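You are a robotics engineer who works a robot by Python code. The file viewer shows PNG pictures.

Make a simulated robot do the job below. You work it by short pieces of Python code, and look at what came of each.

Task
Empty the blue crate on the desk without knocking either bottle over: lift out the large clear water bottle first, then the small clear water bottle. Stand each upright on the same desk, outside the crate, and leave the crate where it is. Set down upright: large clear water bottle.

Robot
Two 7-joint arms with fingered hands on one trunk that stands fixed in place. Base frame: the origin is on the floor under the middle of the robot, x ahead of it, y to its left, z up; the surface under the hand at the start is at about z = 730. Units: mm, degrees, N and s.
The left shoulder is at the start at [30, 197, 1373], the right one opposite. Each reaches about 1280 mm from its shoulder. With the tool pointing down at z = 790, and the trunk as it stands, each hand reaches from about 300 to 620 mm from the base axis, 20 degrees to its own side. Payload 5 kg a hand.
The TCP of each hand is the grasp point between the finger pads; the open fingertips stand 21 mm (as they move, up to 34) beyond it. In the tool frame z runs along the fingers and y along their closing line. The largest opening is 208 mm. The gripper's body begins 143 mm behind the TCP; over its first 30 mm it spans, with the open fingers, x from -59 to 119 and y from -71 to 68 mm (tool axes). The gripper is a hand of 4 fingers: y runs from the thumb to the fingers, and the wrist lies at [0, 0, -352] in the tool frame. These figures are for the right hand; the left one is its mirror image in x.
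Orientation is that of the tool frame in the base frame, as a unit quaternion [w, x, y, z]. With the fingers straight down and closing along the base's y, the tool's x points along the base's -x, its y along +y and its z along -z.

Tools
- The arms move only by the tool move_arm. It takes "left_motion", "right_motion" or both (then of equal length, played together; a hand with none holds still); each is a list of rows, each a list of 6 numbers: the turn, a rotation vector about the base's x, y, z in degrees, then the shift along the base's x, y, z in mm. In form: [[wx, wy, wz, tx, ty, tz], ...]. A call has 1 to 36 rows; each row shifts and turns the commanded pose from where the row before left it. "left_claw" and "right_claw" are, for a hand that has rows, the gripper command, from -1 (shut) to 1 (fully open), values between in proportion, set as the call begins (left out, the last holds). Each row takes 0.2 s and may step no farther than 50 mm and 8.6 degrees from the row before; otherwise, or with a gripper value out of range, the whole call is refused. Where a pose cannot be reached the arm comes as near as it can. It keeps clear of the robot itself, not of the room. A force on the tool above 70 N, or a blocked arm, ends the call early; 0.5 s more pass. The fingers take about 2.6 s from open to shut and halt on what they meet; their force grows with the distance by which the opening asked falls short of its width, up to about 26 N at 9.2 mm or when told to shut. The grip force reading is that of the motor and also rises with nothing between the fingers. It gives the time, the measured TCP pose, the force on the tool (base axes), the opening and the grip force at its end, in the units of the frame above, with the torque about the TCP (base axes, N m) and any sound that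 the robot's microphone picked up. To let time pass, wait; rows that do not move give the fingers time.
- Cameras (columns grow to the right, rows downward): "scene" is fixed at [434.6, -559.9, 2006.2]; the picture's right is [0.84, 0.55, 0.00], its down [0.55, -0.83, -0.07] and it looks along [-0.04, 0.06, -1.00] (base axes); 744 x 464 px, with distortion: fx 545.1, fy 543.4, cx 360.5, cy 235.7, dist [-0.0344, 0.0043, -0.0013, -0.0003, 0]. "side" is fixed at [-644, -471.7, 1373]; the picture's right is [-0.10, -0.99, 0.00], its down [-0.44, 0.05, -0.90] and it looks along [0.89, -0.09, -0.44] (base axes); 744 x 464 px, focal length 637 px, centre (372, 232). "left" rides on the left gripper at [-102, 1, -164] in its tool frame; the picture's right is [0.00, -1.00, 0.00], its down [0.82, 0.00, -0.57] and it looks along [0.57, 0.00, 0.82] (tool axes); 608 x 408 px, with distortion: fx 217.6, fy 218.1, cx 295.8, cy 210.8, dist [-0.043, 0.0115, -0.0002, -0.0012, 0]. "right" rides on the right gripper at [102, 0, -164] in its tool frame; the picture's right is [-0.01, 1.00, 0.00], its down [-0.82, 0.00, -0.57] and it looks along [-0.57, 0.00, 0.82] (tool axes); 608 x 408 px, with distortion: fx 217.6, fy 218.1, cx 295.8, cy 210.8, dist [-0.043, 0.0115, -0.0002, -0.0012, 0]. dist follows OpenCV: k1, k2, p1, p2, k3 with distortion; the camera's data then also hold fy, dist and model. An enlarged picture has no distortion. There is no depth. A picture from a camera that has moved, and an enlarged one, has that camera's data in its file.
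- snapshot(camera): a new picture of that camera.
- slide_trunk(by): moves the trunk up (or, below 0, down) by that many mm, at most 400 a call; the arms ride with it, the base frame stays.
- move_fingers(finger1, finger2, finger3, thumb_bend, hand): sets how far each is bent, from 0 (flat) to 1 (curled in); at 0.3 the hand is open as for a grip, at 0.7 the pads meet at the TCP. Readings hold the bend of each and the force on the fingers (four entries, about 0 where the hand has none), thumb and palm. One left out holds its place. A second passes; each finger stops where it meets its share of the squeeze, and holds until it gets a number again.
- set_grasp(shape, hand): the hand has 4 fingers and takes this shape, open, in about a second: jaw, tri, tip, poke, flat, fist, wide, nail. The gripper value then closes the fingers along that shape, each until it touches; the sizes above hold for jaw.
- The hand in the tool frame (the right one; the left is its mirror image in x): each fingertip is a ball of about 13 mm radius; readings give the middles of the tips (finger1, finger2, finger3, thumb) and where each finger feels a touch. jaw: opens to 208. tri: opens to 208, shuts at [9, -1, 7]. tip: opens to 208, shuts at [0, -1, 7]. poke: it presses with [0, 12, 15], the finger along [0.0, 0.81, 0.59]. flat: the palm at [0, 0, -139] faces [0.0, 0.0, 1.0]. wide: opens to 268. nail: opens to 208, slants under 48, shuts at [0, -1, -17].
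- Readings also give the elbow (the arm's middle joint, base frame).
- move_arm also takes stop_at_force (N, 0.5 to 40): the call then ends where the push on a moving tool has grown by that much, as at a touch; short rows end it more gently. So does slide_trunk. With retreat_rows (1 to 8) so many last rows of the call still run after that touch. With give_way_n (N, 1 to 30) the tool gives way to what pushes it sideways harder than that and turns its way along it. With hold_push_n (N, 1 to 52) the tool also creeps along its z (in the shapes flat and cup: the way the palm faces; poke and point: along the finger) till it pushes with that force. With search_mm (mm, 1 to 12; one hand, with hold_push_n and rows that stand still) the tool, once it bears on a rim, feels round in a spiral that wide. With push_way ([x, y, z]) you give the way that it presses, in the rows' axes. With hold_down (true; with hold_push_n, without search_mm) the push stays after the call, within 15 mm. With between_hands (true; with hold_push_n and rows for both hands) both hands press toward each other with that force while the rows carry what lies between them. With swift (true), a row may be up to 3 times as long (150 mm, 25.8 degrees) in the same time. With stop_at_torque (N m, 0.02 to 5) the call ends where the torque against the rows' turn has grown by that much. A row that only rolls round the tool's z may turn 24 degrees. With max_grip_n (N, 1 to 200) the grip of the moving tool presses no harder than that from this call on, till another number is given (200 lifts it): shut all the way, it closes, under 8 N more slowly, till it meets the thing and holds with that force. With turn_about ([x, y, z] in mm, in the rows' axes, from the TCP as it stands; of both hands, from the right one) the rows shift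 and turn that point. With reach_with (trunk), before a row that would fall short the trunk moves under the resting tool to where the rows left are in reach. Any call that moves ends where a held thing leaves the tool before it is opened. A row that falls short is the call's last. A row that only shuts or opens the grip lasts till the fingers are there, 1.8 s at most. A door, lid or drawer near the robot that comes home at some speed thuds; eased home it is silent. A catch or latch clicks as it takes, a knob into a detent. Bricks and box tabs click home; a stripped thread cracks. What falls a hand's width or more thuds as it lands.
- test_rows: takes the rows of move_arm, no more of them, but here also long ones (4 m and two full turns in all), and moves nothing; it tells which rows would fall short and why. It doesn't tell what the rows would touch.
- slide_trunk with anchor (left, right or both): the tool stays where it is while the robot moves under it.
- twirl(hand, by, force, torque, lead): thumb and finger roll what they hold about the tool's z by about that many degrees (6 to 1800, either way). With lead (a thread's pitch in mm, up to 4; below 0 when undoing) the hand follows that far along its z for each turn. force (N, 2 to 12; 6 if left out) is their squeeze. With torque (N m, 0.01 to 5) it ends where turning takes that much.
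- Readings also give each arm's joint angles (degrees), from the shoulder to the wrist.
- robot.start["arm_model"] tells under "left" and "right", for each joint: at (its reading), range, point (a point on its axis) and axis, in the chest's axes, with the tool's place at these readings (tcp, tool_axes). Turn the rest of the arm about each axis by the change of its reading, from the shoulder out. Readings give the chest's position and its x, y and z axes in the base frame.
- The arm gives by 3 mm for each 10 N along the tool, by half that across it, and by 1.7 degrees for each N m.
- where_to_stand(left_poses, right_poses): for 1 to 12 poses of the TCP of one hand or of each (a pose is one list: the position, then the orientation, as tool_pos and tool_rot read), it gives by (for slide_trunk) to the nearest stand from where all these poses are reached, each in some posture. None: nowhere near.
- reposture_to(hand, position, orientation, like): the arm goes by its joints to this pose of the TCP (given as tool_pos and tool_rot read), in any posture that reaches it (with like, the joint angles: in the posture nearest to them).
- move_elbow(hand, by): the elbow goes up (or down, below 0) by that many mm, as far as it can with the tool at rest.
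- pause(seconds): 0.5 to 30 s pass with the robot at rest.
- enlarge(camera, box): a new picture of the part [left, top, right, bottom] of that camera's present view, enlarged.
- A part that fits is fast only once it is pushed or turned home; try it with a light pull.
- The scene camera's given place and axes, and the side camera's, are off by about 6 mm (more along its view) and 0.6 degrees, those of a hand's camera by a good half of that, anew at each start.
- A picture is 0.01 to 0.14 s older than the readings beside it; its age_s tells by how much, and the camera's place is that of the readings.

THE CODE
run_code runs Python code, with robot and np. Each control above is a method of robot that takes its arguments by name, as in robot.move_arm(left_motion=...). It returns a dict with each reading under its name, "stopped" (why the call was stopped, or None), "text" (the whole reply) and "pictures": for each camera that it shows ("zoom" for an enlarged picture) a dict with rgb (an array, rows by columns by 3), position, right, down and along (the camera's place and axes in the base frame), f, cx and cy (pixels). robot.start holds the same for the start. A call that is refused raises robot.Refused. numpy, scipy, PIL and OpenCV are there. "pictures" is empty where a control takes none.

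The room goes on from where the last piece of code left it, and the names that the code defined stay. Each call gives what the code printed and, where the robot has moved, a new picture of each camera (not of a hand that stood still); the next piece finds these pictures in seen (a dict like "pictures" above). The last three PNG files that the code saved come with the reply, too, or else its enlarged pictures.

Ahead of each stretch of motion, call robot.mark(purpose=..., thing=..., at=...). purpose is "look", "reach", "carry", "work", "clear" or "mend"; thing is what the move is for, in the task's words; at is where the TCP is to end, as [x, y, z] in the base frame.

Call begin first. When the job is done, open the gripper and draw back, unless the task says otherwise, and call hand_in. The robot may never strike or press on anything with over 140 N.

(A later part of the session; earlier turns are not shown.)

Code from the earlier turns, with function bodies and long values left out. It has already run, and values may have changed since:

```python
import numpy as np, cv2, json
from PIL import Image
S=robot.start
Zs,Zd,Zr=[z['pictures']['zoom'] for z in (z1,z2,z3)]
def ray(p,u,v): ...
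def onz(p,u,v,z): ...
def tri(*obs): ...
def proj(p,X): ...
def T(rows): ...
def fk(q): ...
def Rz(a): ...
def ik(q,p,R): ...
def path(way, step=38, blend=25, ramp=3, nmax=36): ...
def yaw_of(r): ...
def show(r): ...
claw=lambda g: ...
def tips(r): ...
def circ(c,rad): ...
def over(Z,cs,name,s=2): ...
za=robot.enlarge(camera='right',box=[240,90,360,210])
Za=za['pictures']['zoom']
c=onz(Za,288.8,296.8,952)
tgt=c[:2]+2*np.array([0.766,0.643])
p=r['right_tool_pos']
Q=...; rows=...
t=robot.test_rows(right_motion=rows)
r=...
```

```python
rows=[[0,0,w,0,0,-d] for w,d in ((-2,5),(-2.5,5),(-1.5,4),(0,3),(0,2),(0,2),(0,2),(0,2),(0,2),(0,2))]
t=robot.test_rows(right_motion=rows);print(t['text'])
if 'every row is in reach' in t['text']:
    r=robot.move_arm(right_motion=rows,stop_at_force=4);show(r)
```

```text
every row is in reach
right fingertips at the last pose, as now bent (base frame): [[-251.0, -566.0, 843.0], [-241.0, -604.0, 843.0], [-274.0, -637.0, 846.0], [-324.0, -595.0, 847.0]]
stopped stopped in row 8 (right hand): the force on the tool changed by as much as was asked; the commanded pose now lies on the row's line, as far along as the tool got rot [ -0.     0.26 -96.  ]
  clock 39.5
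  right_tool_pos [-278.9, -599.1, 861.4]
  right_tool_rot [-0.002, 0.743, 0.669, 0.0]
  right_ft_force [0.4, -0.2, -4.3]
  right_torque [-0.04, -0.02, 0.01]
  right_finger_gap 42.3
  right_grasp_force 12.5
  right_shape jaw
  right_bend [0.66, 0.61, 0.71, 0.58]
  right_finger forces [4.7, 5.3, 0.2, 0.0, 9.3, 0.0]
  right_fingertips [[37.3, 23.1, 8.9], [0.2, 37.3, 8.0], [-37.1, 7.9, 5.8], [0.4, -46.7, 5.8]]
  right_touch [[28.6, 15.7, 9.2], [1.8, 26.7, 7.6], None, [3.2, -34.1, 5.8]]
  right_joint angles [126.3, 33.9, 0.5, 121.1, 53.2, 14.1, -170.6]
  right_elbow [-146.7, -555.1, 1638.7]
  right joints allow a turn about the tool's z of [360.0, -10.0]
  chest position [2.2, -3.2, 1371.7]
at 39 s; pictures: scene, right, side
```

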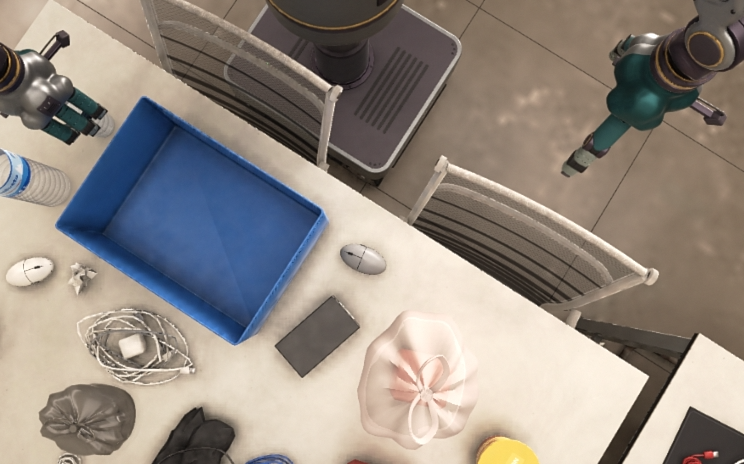

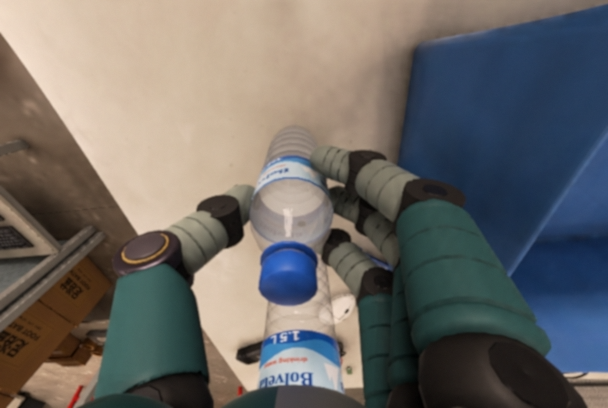

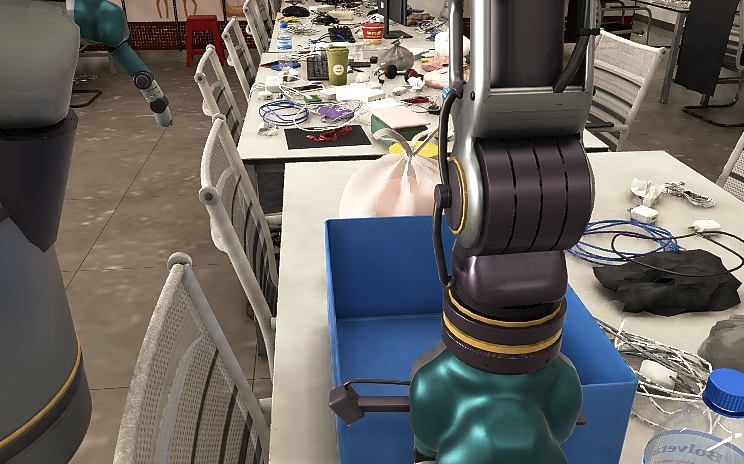

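```python
r=robot.move_arm(right_motion=[[0,0,0,0,0,-1.6],[0]*6,[0]*6,[0]*6]);print(r['right_tool_pos'],r['right_ft_force'],r.get('right_mean force'))
if r['right_mean force'][2]>-3:
    robot.mark(purpose='clear',thing='small clear water bottle',at=[-279,-599,1040])
    r=robot.move_arm(right_motion=[[0]*6],right_claw=claw(112))
show(r)
```

```text
[-278.6, -599.1, 861.1] [-0.3, 0.0, 0.4] [0.05, 1.18, -0.18]
stopped None rot [ -0.     0.26 -96.  ]
  clock 42.7
  right_tool_pos [-278.4, -598.9, 861.0]
  right_tool_rot [-0.002, 0.743, 0.669, 0.0]
  right_ft_force [-0.3, -0.5, -0.7]
  right_mean force [0.36, 0.38, -0.58]
  right_torque [0.0, -0.01, 0.02]
  right_finger_gap 115.9
  right_grasp_force 0.0
  right_shape jaw
  right_bend [0.49, 0.48, 0.49, 0.47]
  right_finger forces [0.1, 0.1, 0.1, 0.0, 0.1, 0.0]
  right_fingertips [[37.6, 68.6, 9.5], [-0.3, 67.9, 8.9], [-36.7, 68.8, 8.5], [-0.5, -75.1, 6.2]]
  right_joint angles [126.2, 33.9, 0.6, 121.0, 53.2, 14.0, -170.5]
  right_elbow [-148.9, -555.6, 1641.3]
  right joints allow a turn about the tool's z of [360.0, -10.0]
  chest position [2.4, -2.9, 1371.7]
at 43 s; pictures: scene, right, side
```

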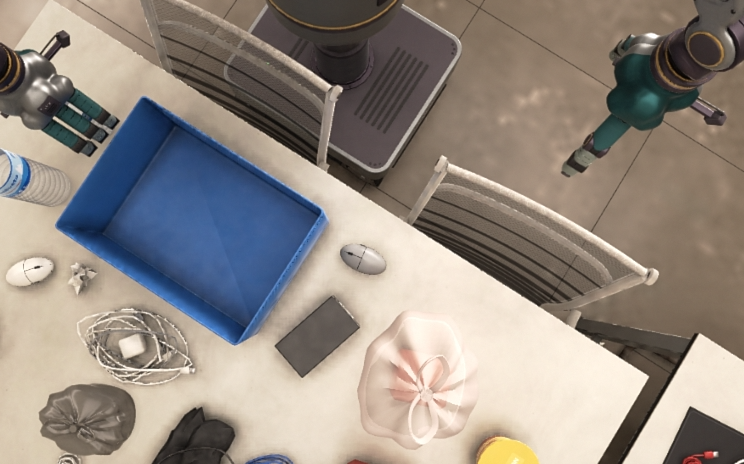

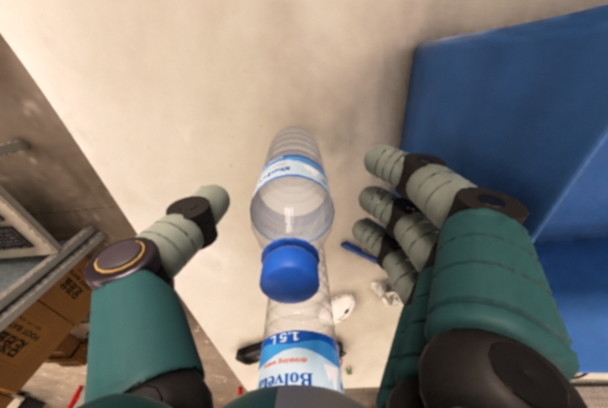

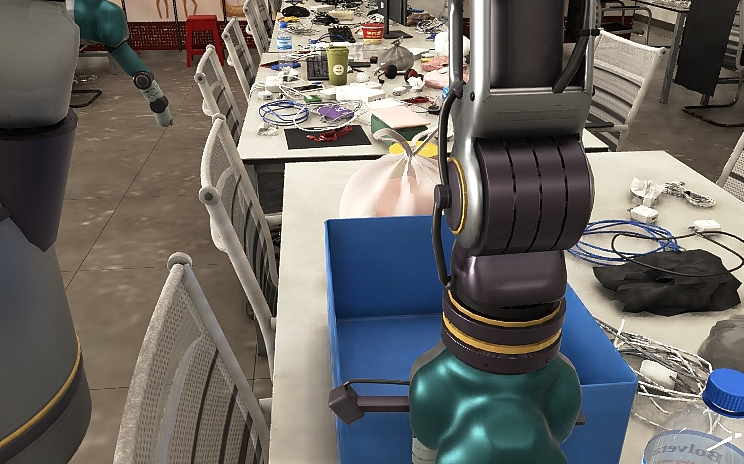

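```python
p=r['right_tool_pos']
rows,Q=path([(*p,-96),(p[0],p[1],1140,-96)],step=42,blend=0,ramp=2)
t=robot.test_rows(right_motion=rows);print(t['text'],Q[:,2].round())
if 'every row is in reach' in t['text']:
    robot.mark(purpose='clear',thing='small clear water bottle',at=[-278,-599,1140])
    r=robot.move_arm(right_motion=rows,right_claw=1);show(r)
    zb=robot.enlarge(camera='scene',box=[0,40,340,360]);Zb=zb['pictures']['zoom']
    zc=robot.enlarge(camera='right',box=[200,80,420,330]);Zc=zc['pictures']['zoom']
    over(Zc,[((-281,-599,947),16),((-281,-599,740),32),((-294,-781,1058),17),((-294,-781,740),46)],'a.png')
    im=cv2.addWeighted(S['pictures']['scene']['rgb'],.5,robot.snapshot(camera='scene')['pictures']['scene']['rgb'],.5,0)
    Image.fromarray(cv2.resize(im,None,fx=2,fy=2,interpolation=cv2.INTER_CUBIC)).save('b.png')
```

```text
every row is in reach
right fingertips at the last pose, as now bent (base frame): [[-207.0, -570.0, 1130.0], [-210.0, -607.0, 1131.0], [-214.0, -644.0, 1131.0], [-353.0, -592.0, 1133.0]] [ 861.  874.  901.  941.  981. 1020. 1060. 1100. 1127. 1140.]
stopped None rot [ -0.13   0.13 -96.  ]
  clock 45.0
  right_tool_pos [-276.3, -600.2, 1139.8]
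  right_tool_rot [-0.001, 0.743, 0.669, -0.001]
  right_ft_force [1.3, 0.9, 0.0]
  right_torque [0.02, 0.0, -0.01]
  right_finger_gap 207.5
  right_grasp_force 0.0
  right_shape jaw
  right_bend [0.3, 0.3, 0.3, 0.3]
  right_finger forces [0.1, 0.0, 0.0, 0.0, 0.0, 0.0]
  right_fingertips [[37.3, 116.6, 7.9], [0.1, 117.5, 8.0], [-37.3, 116.4, 9.5], [-0.2, -120.6, 6.0]]
  right_joint angles [113.5, 3.6, -20.0, 122.3, 22.7, 41.4, -142.7]
  right_elbow [-13.0, -414.9, 1797.4]
  right joints allow a turn about the tool's z of [320.0, -30.0]
  chest position [2.5, -2.3, 1372.2]
at 45 s; pictures: scene, right, side, a.png, b.png
```

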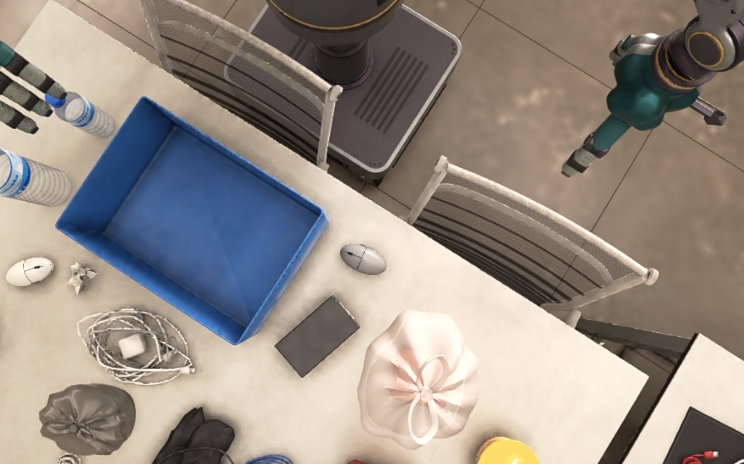

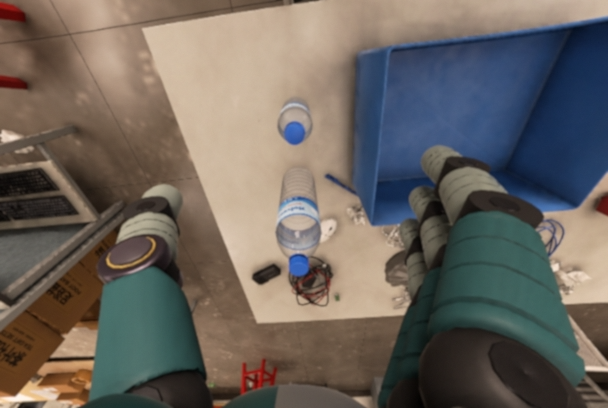

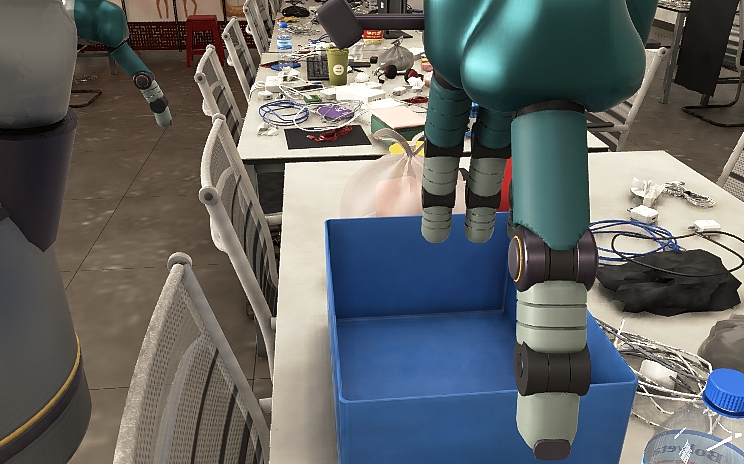

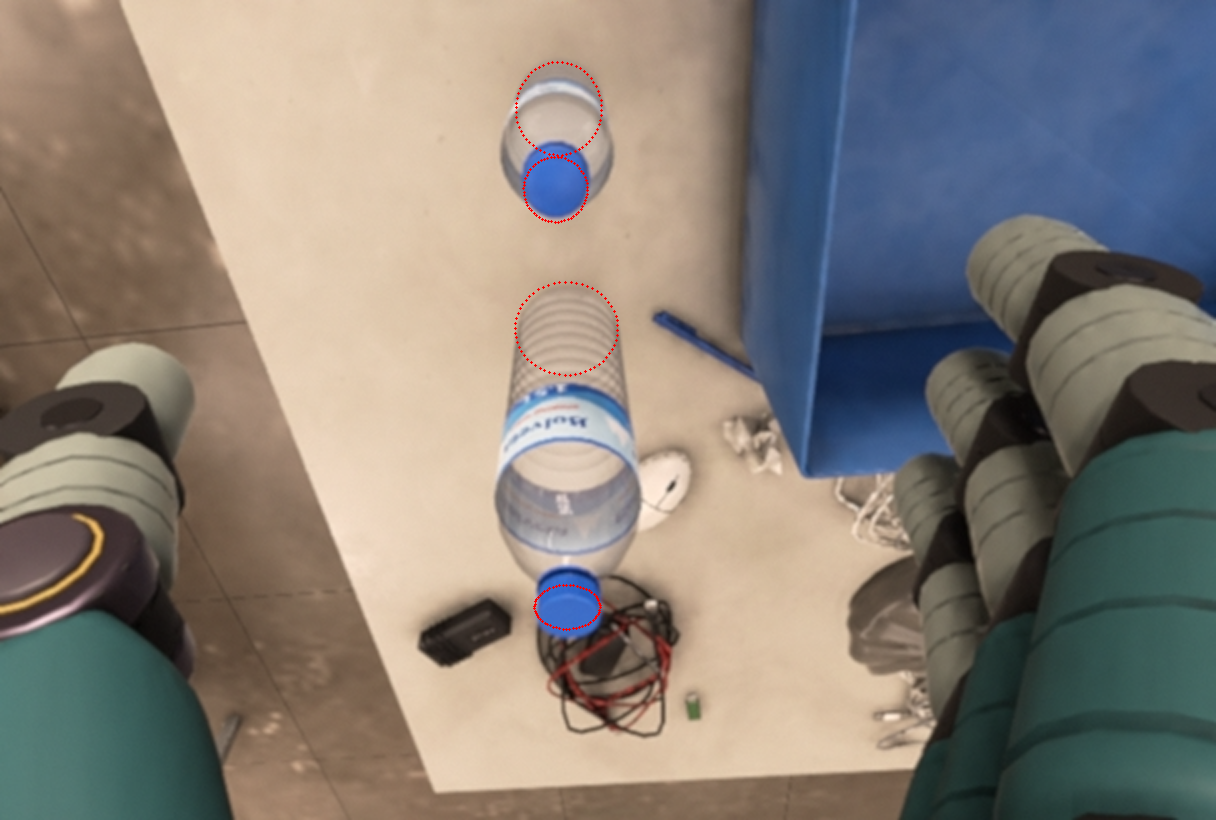

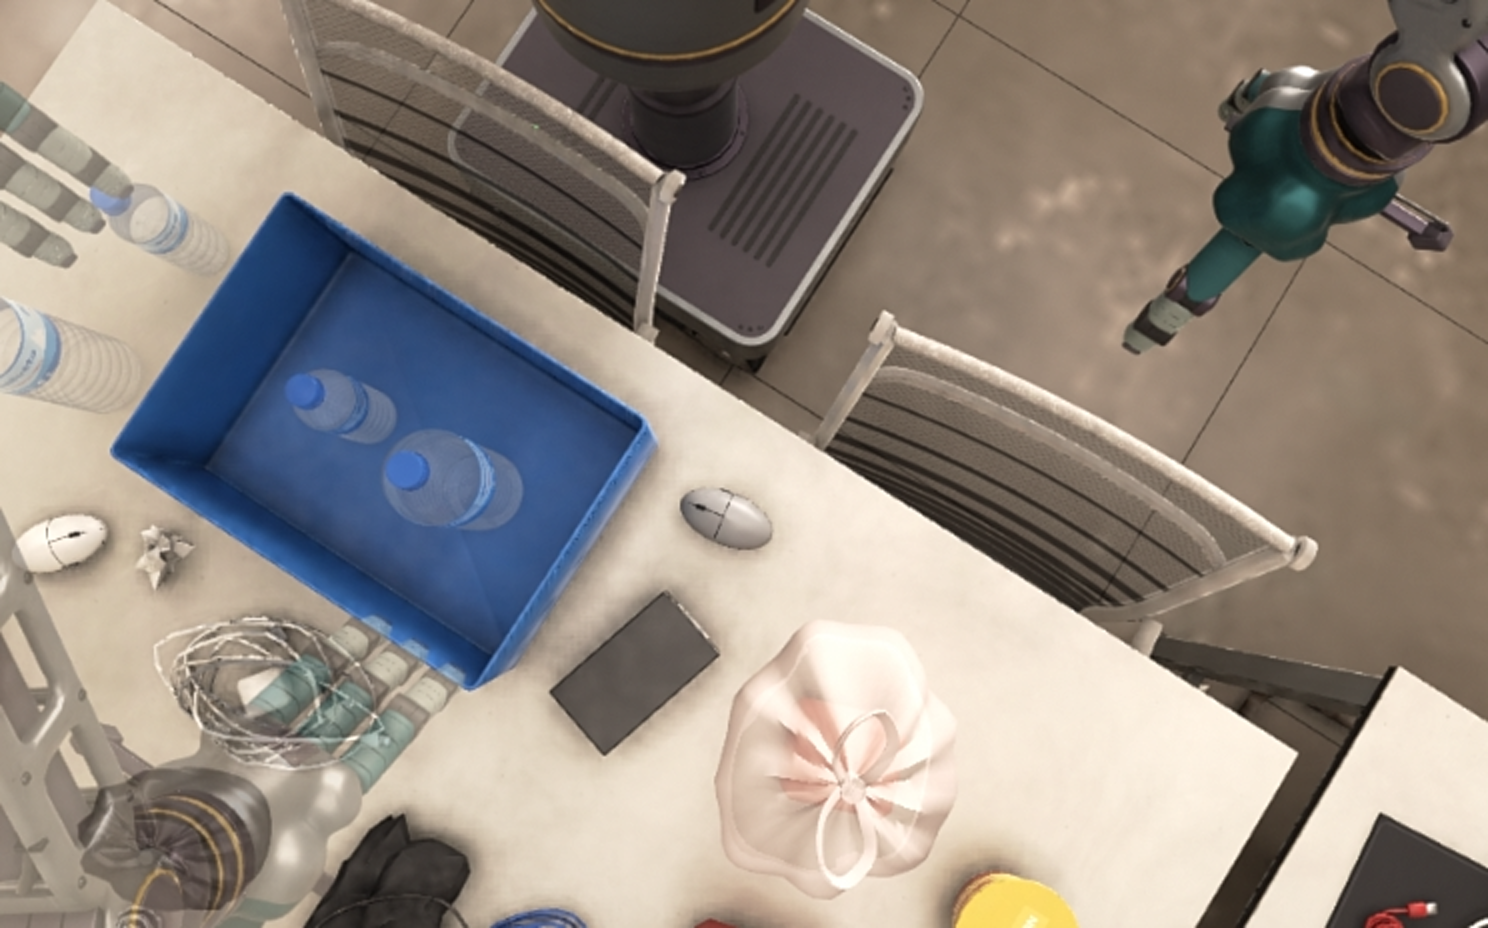

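Request:
hand_in()

```text
Handed in.
```

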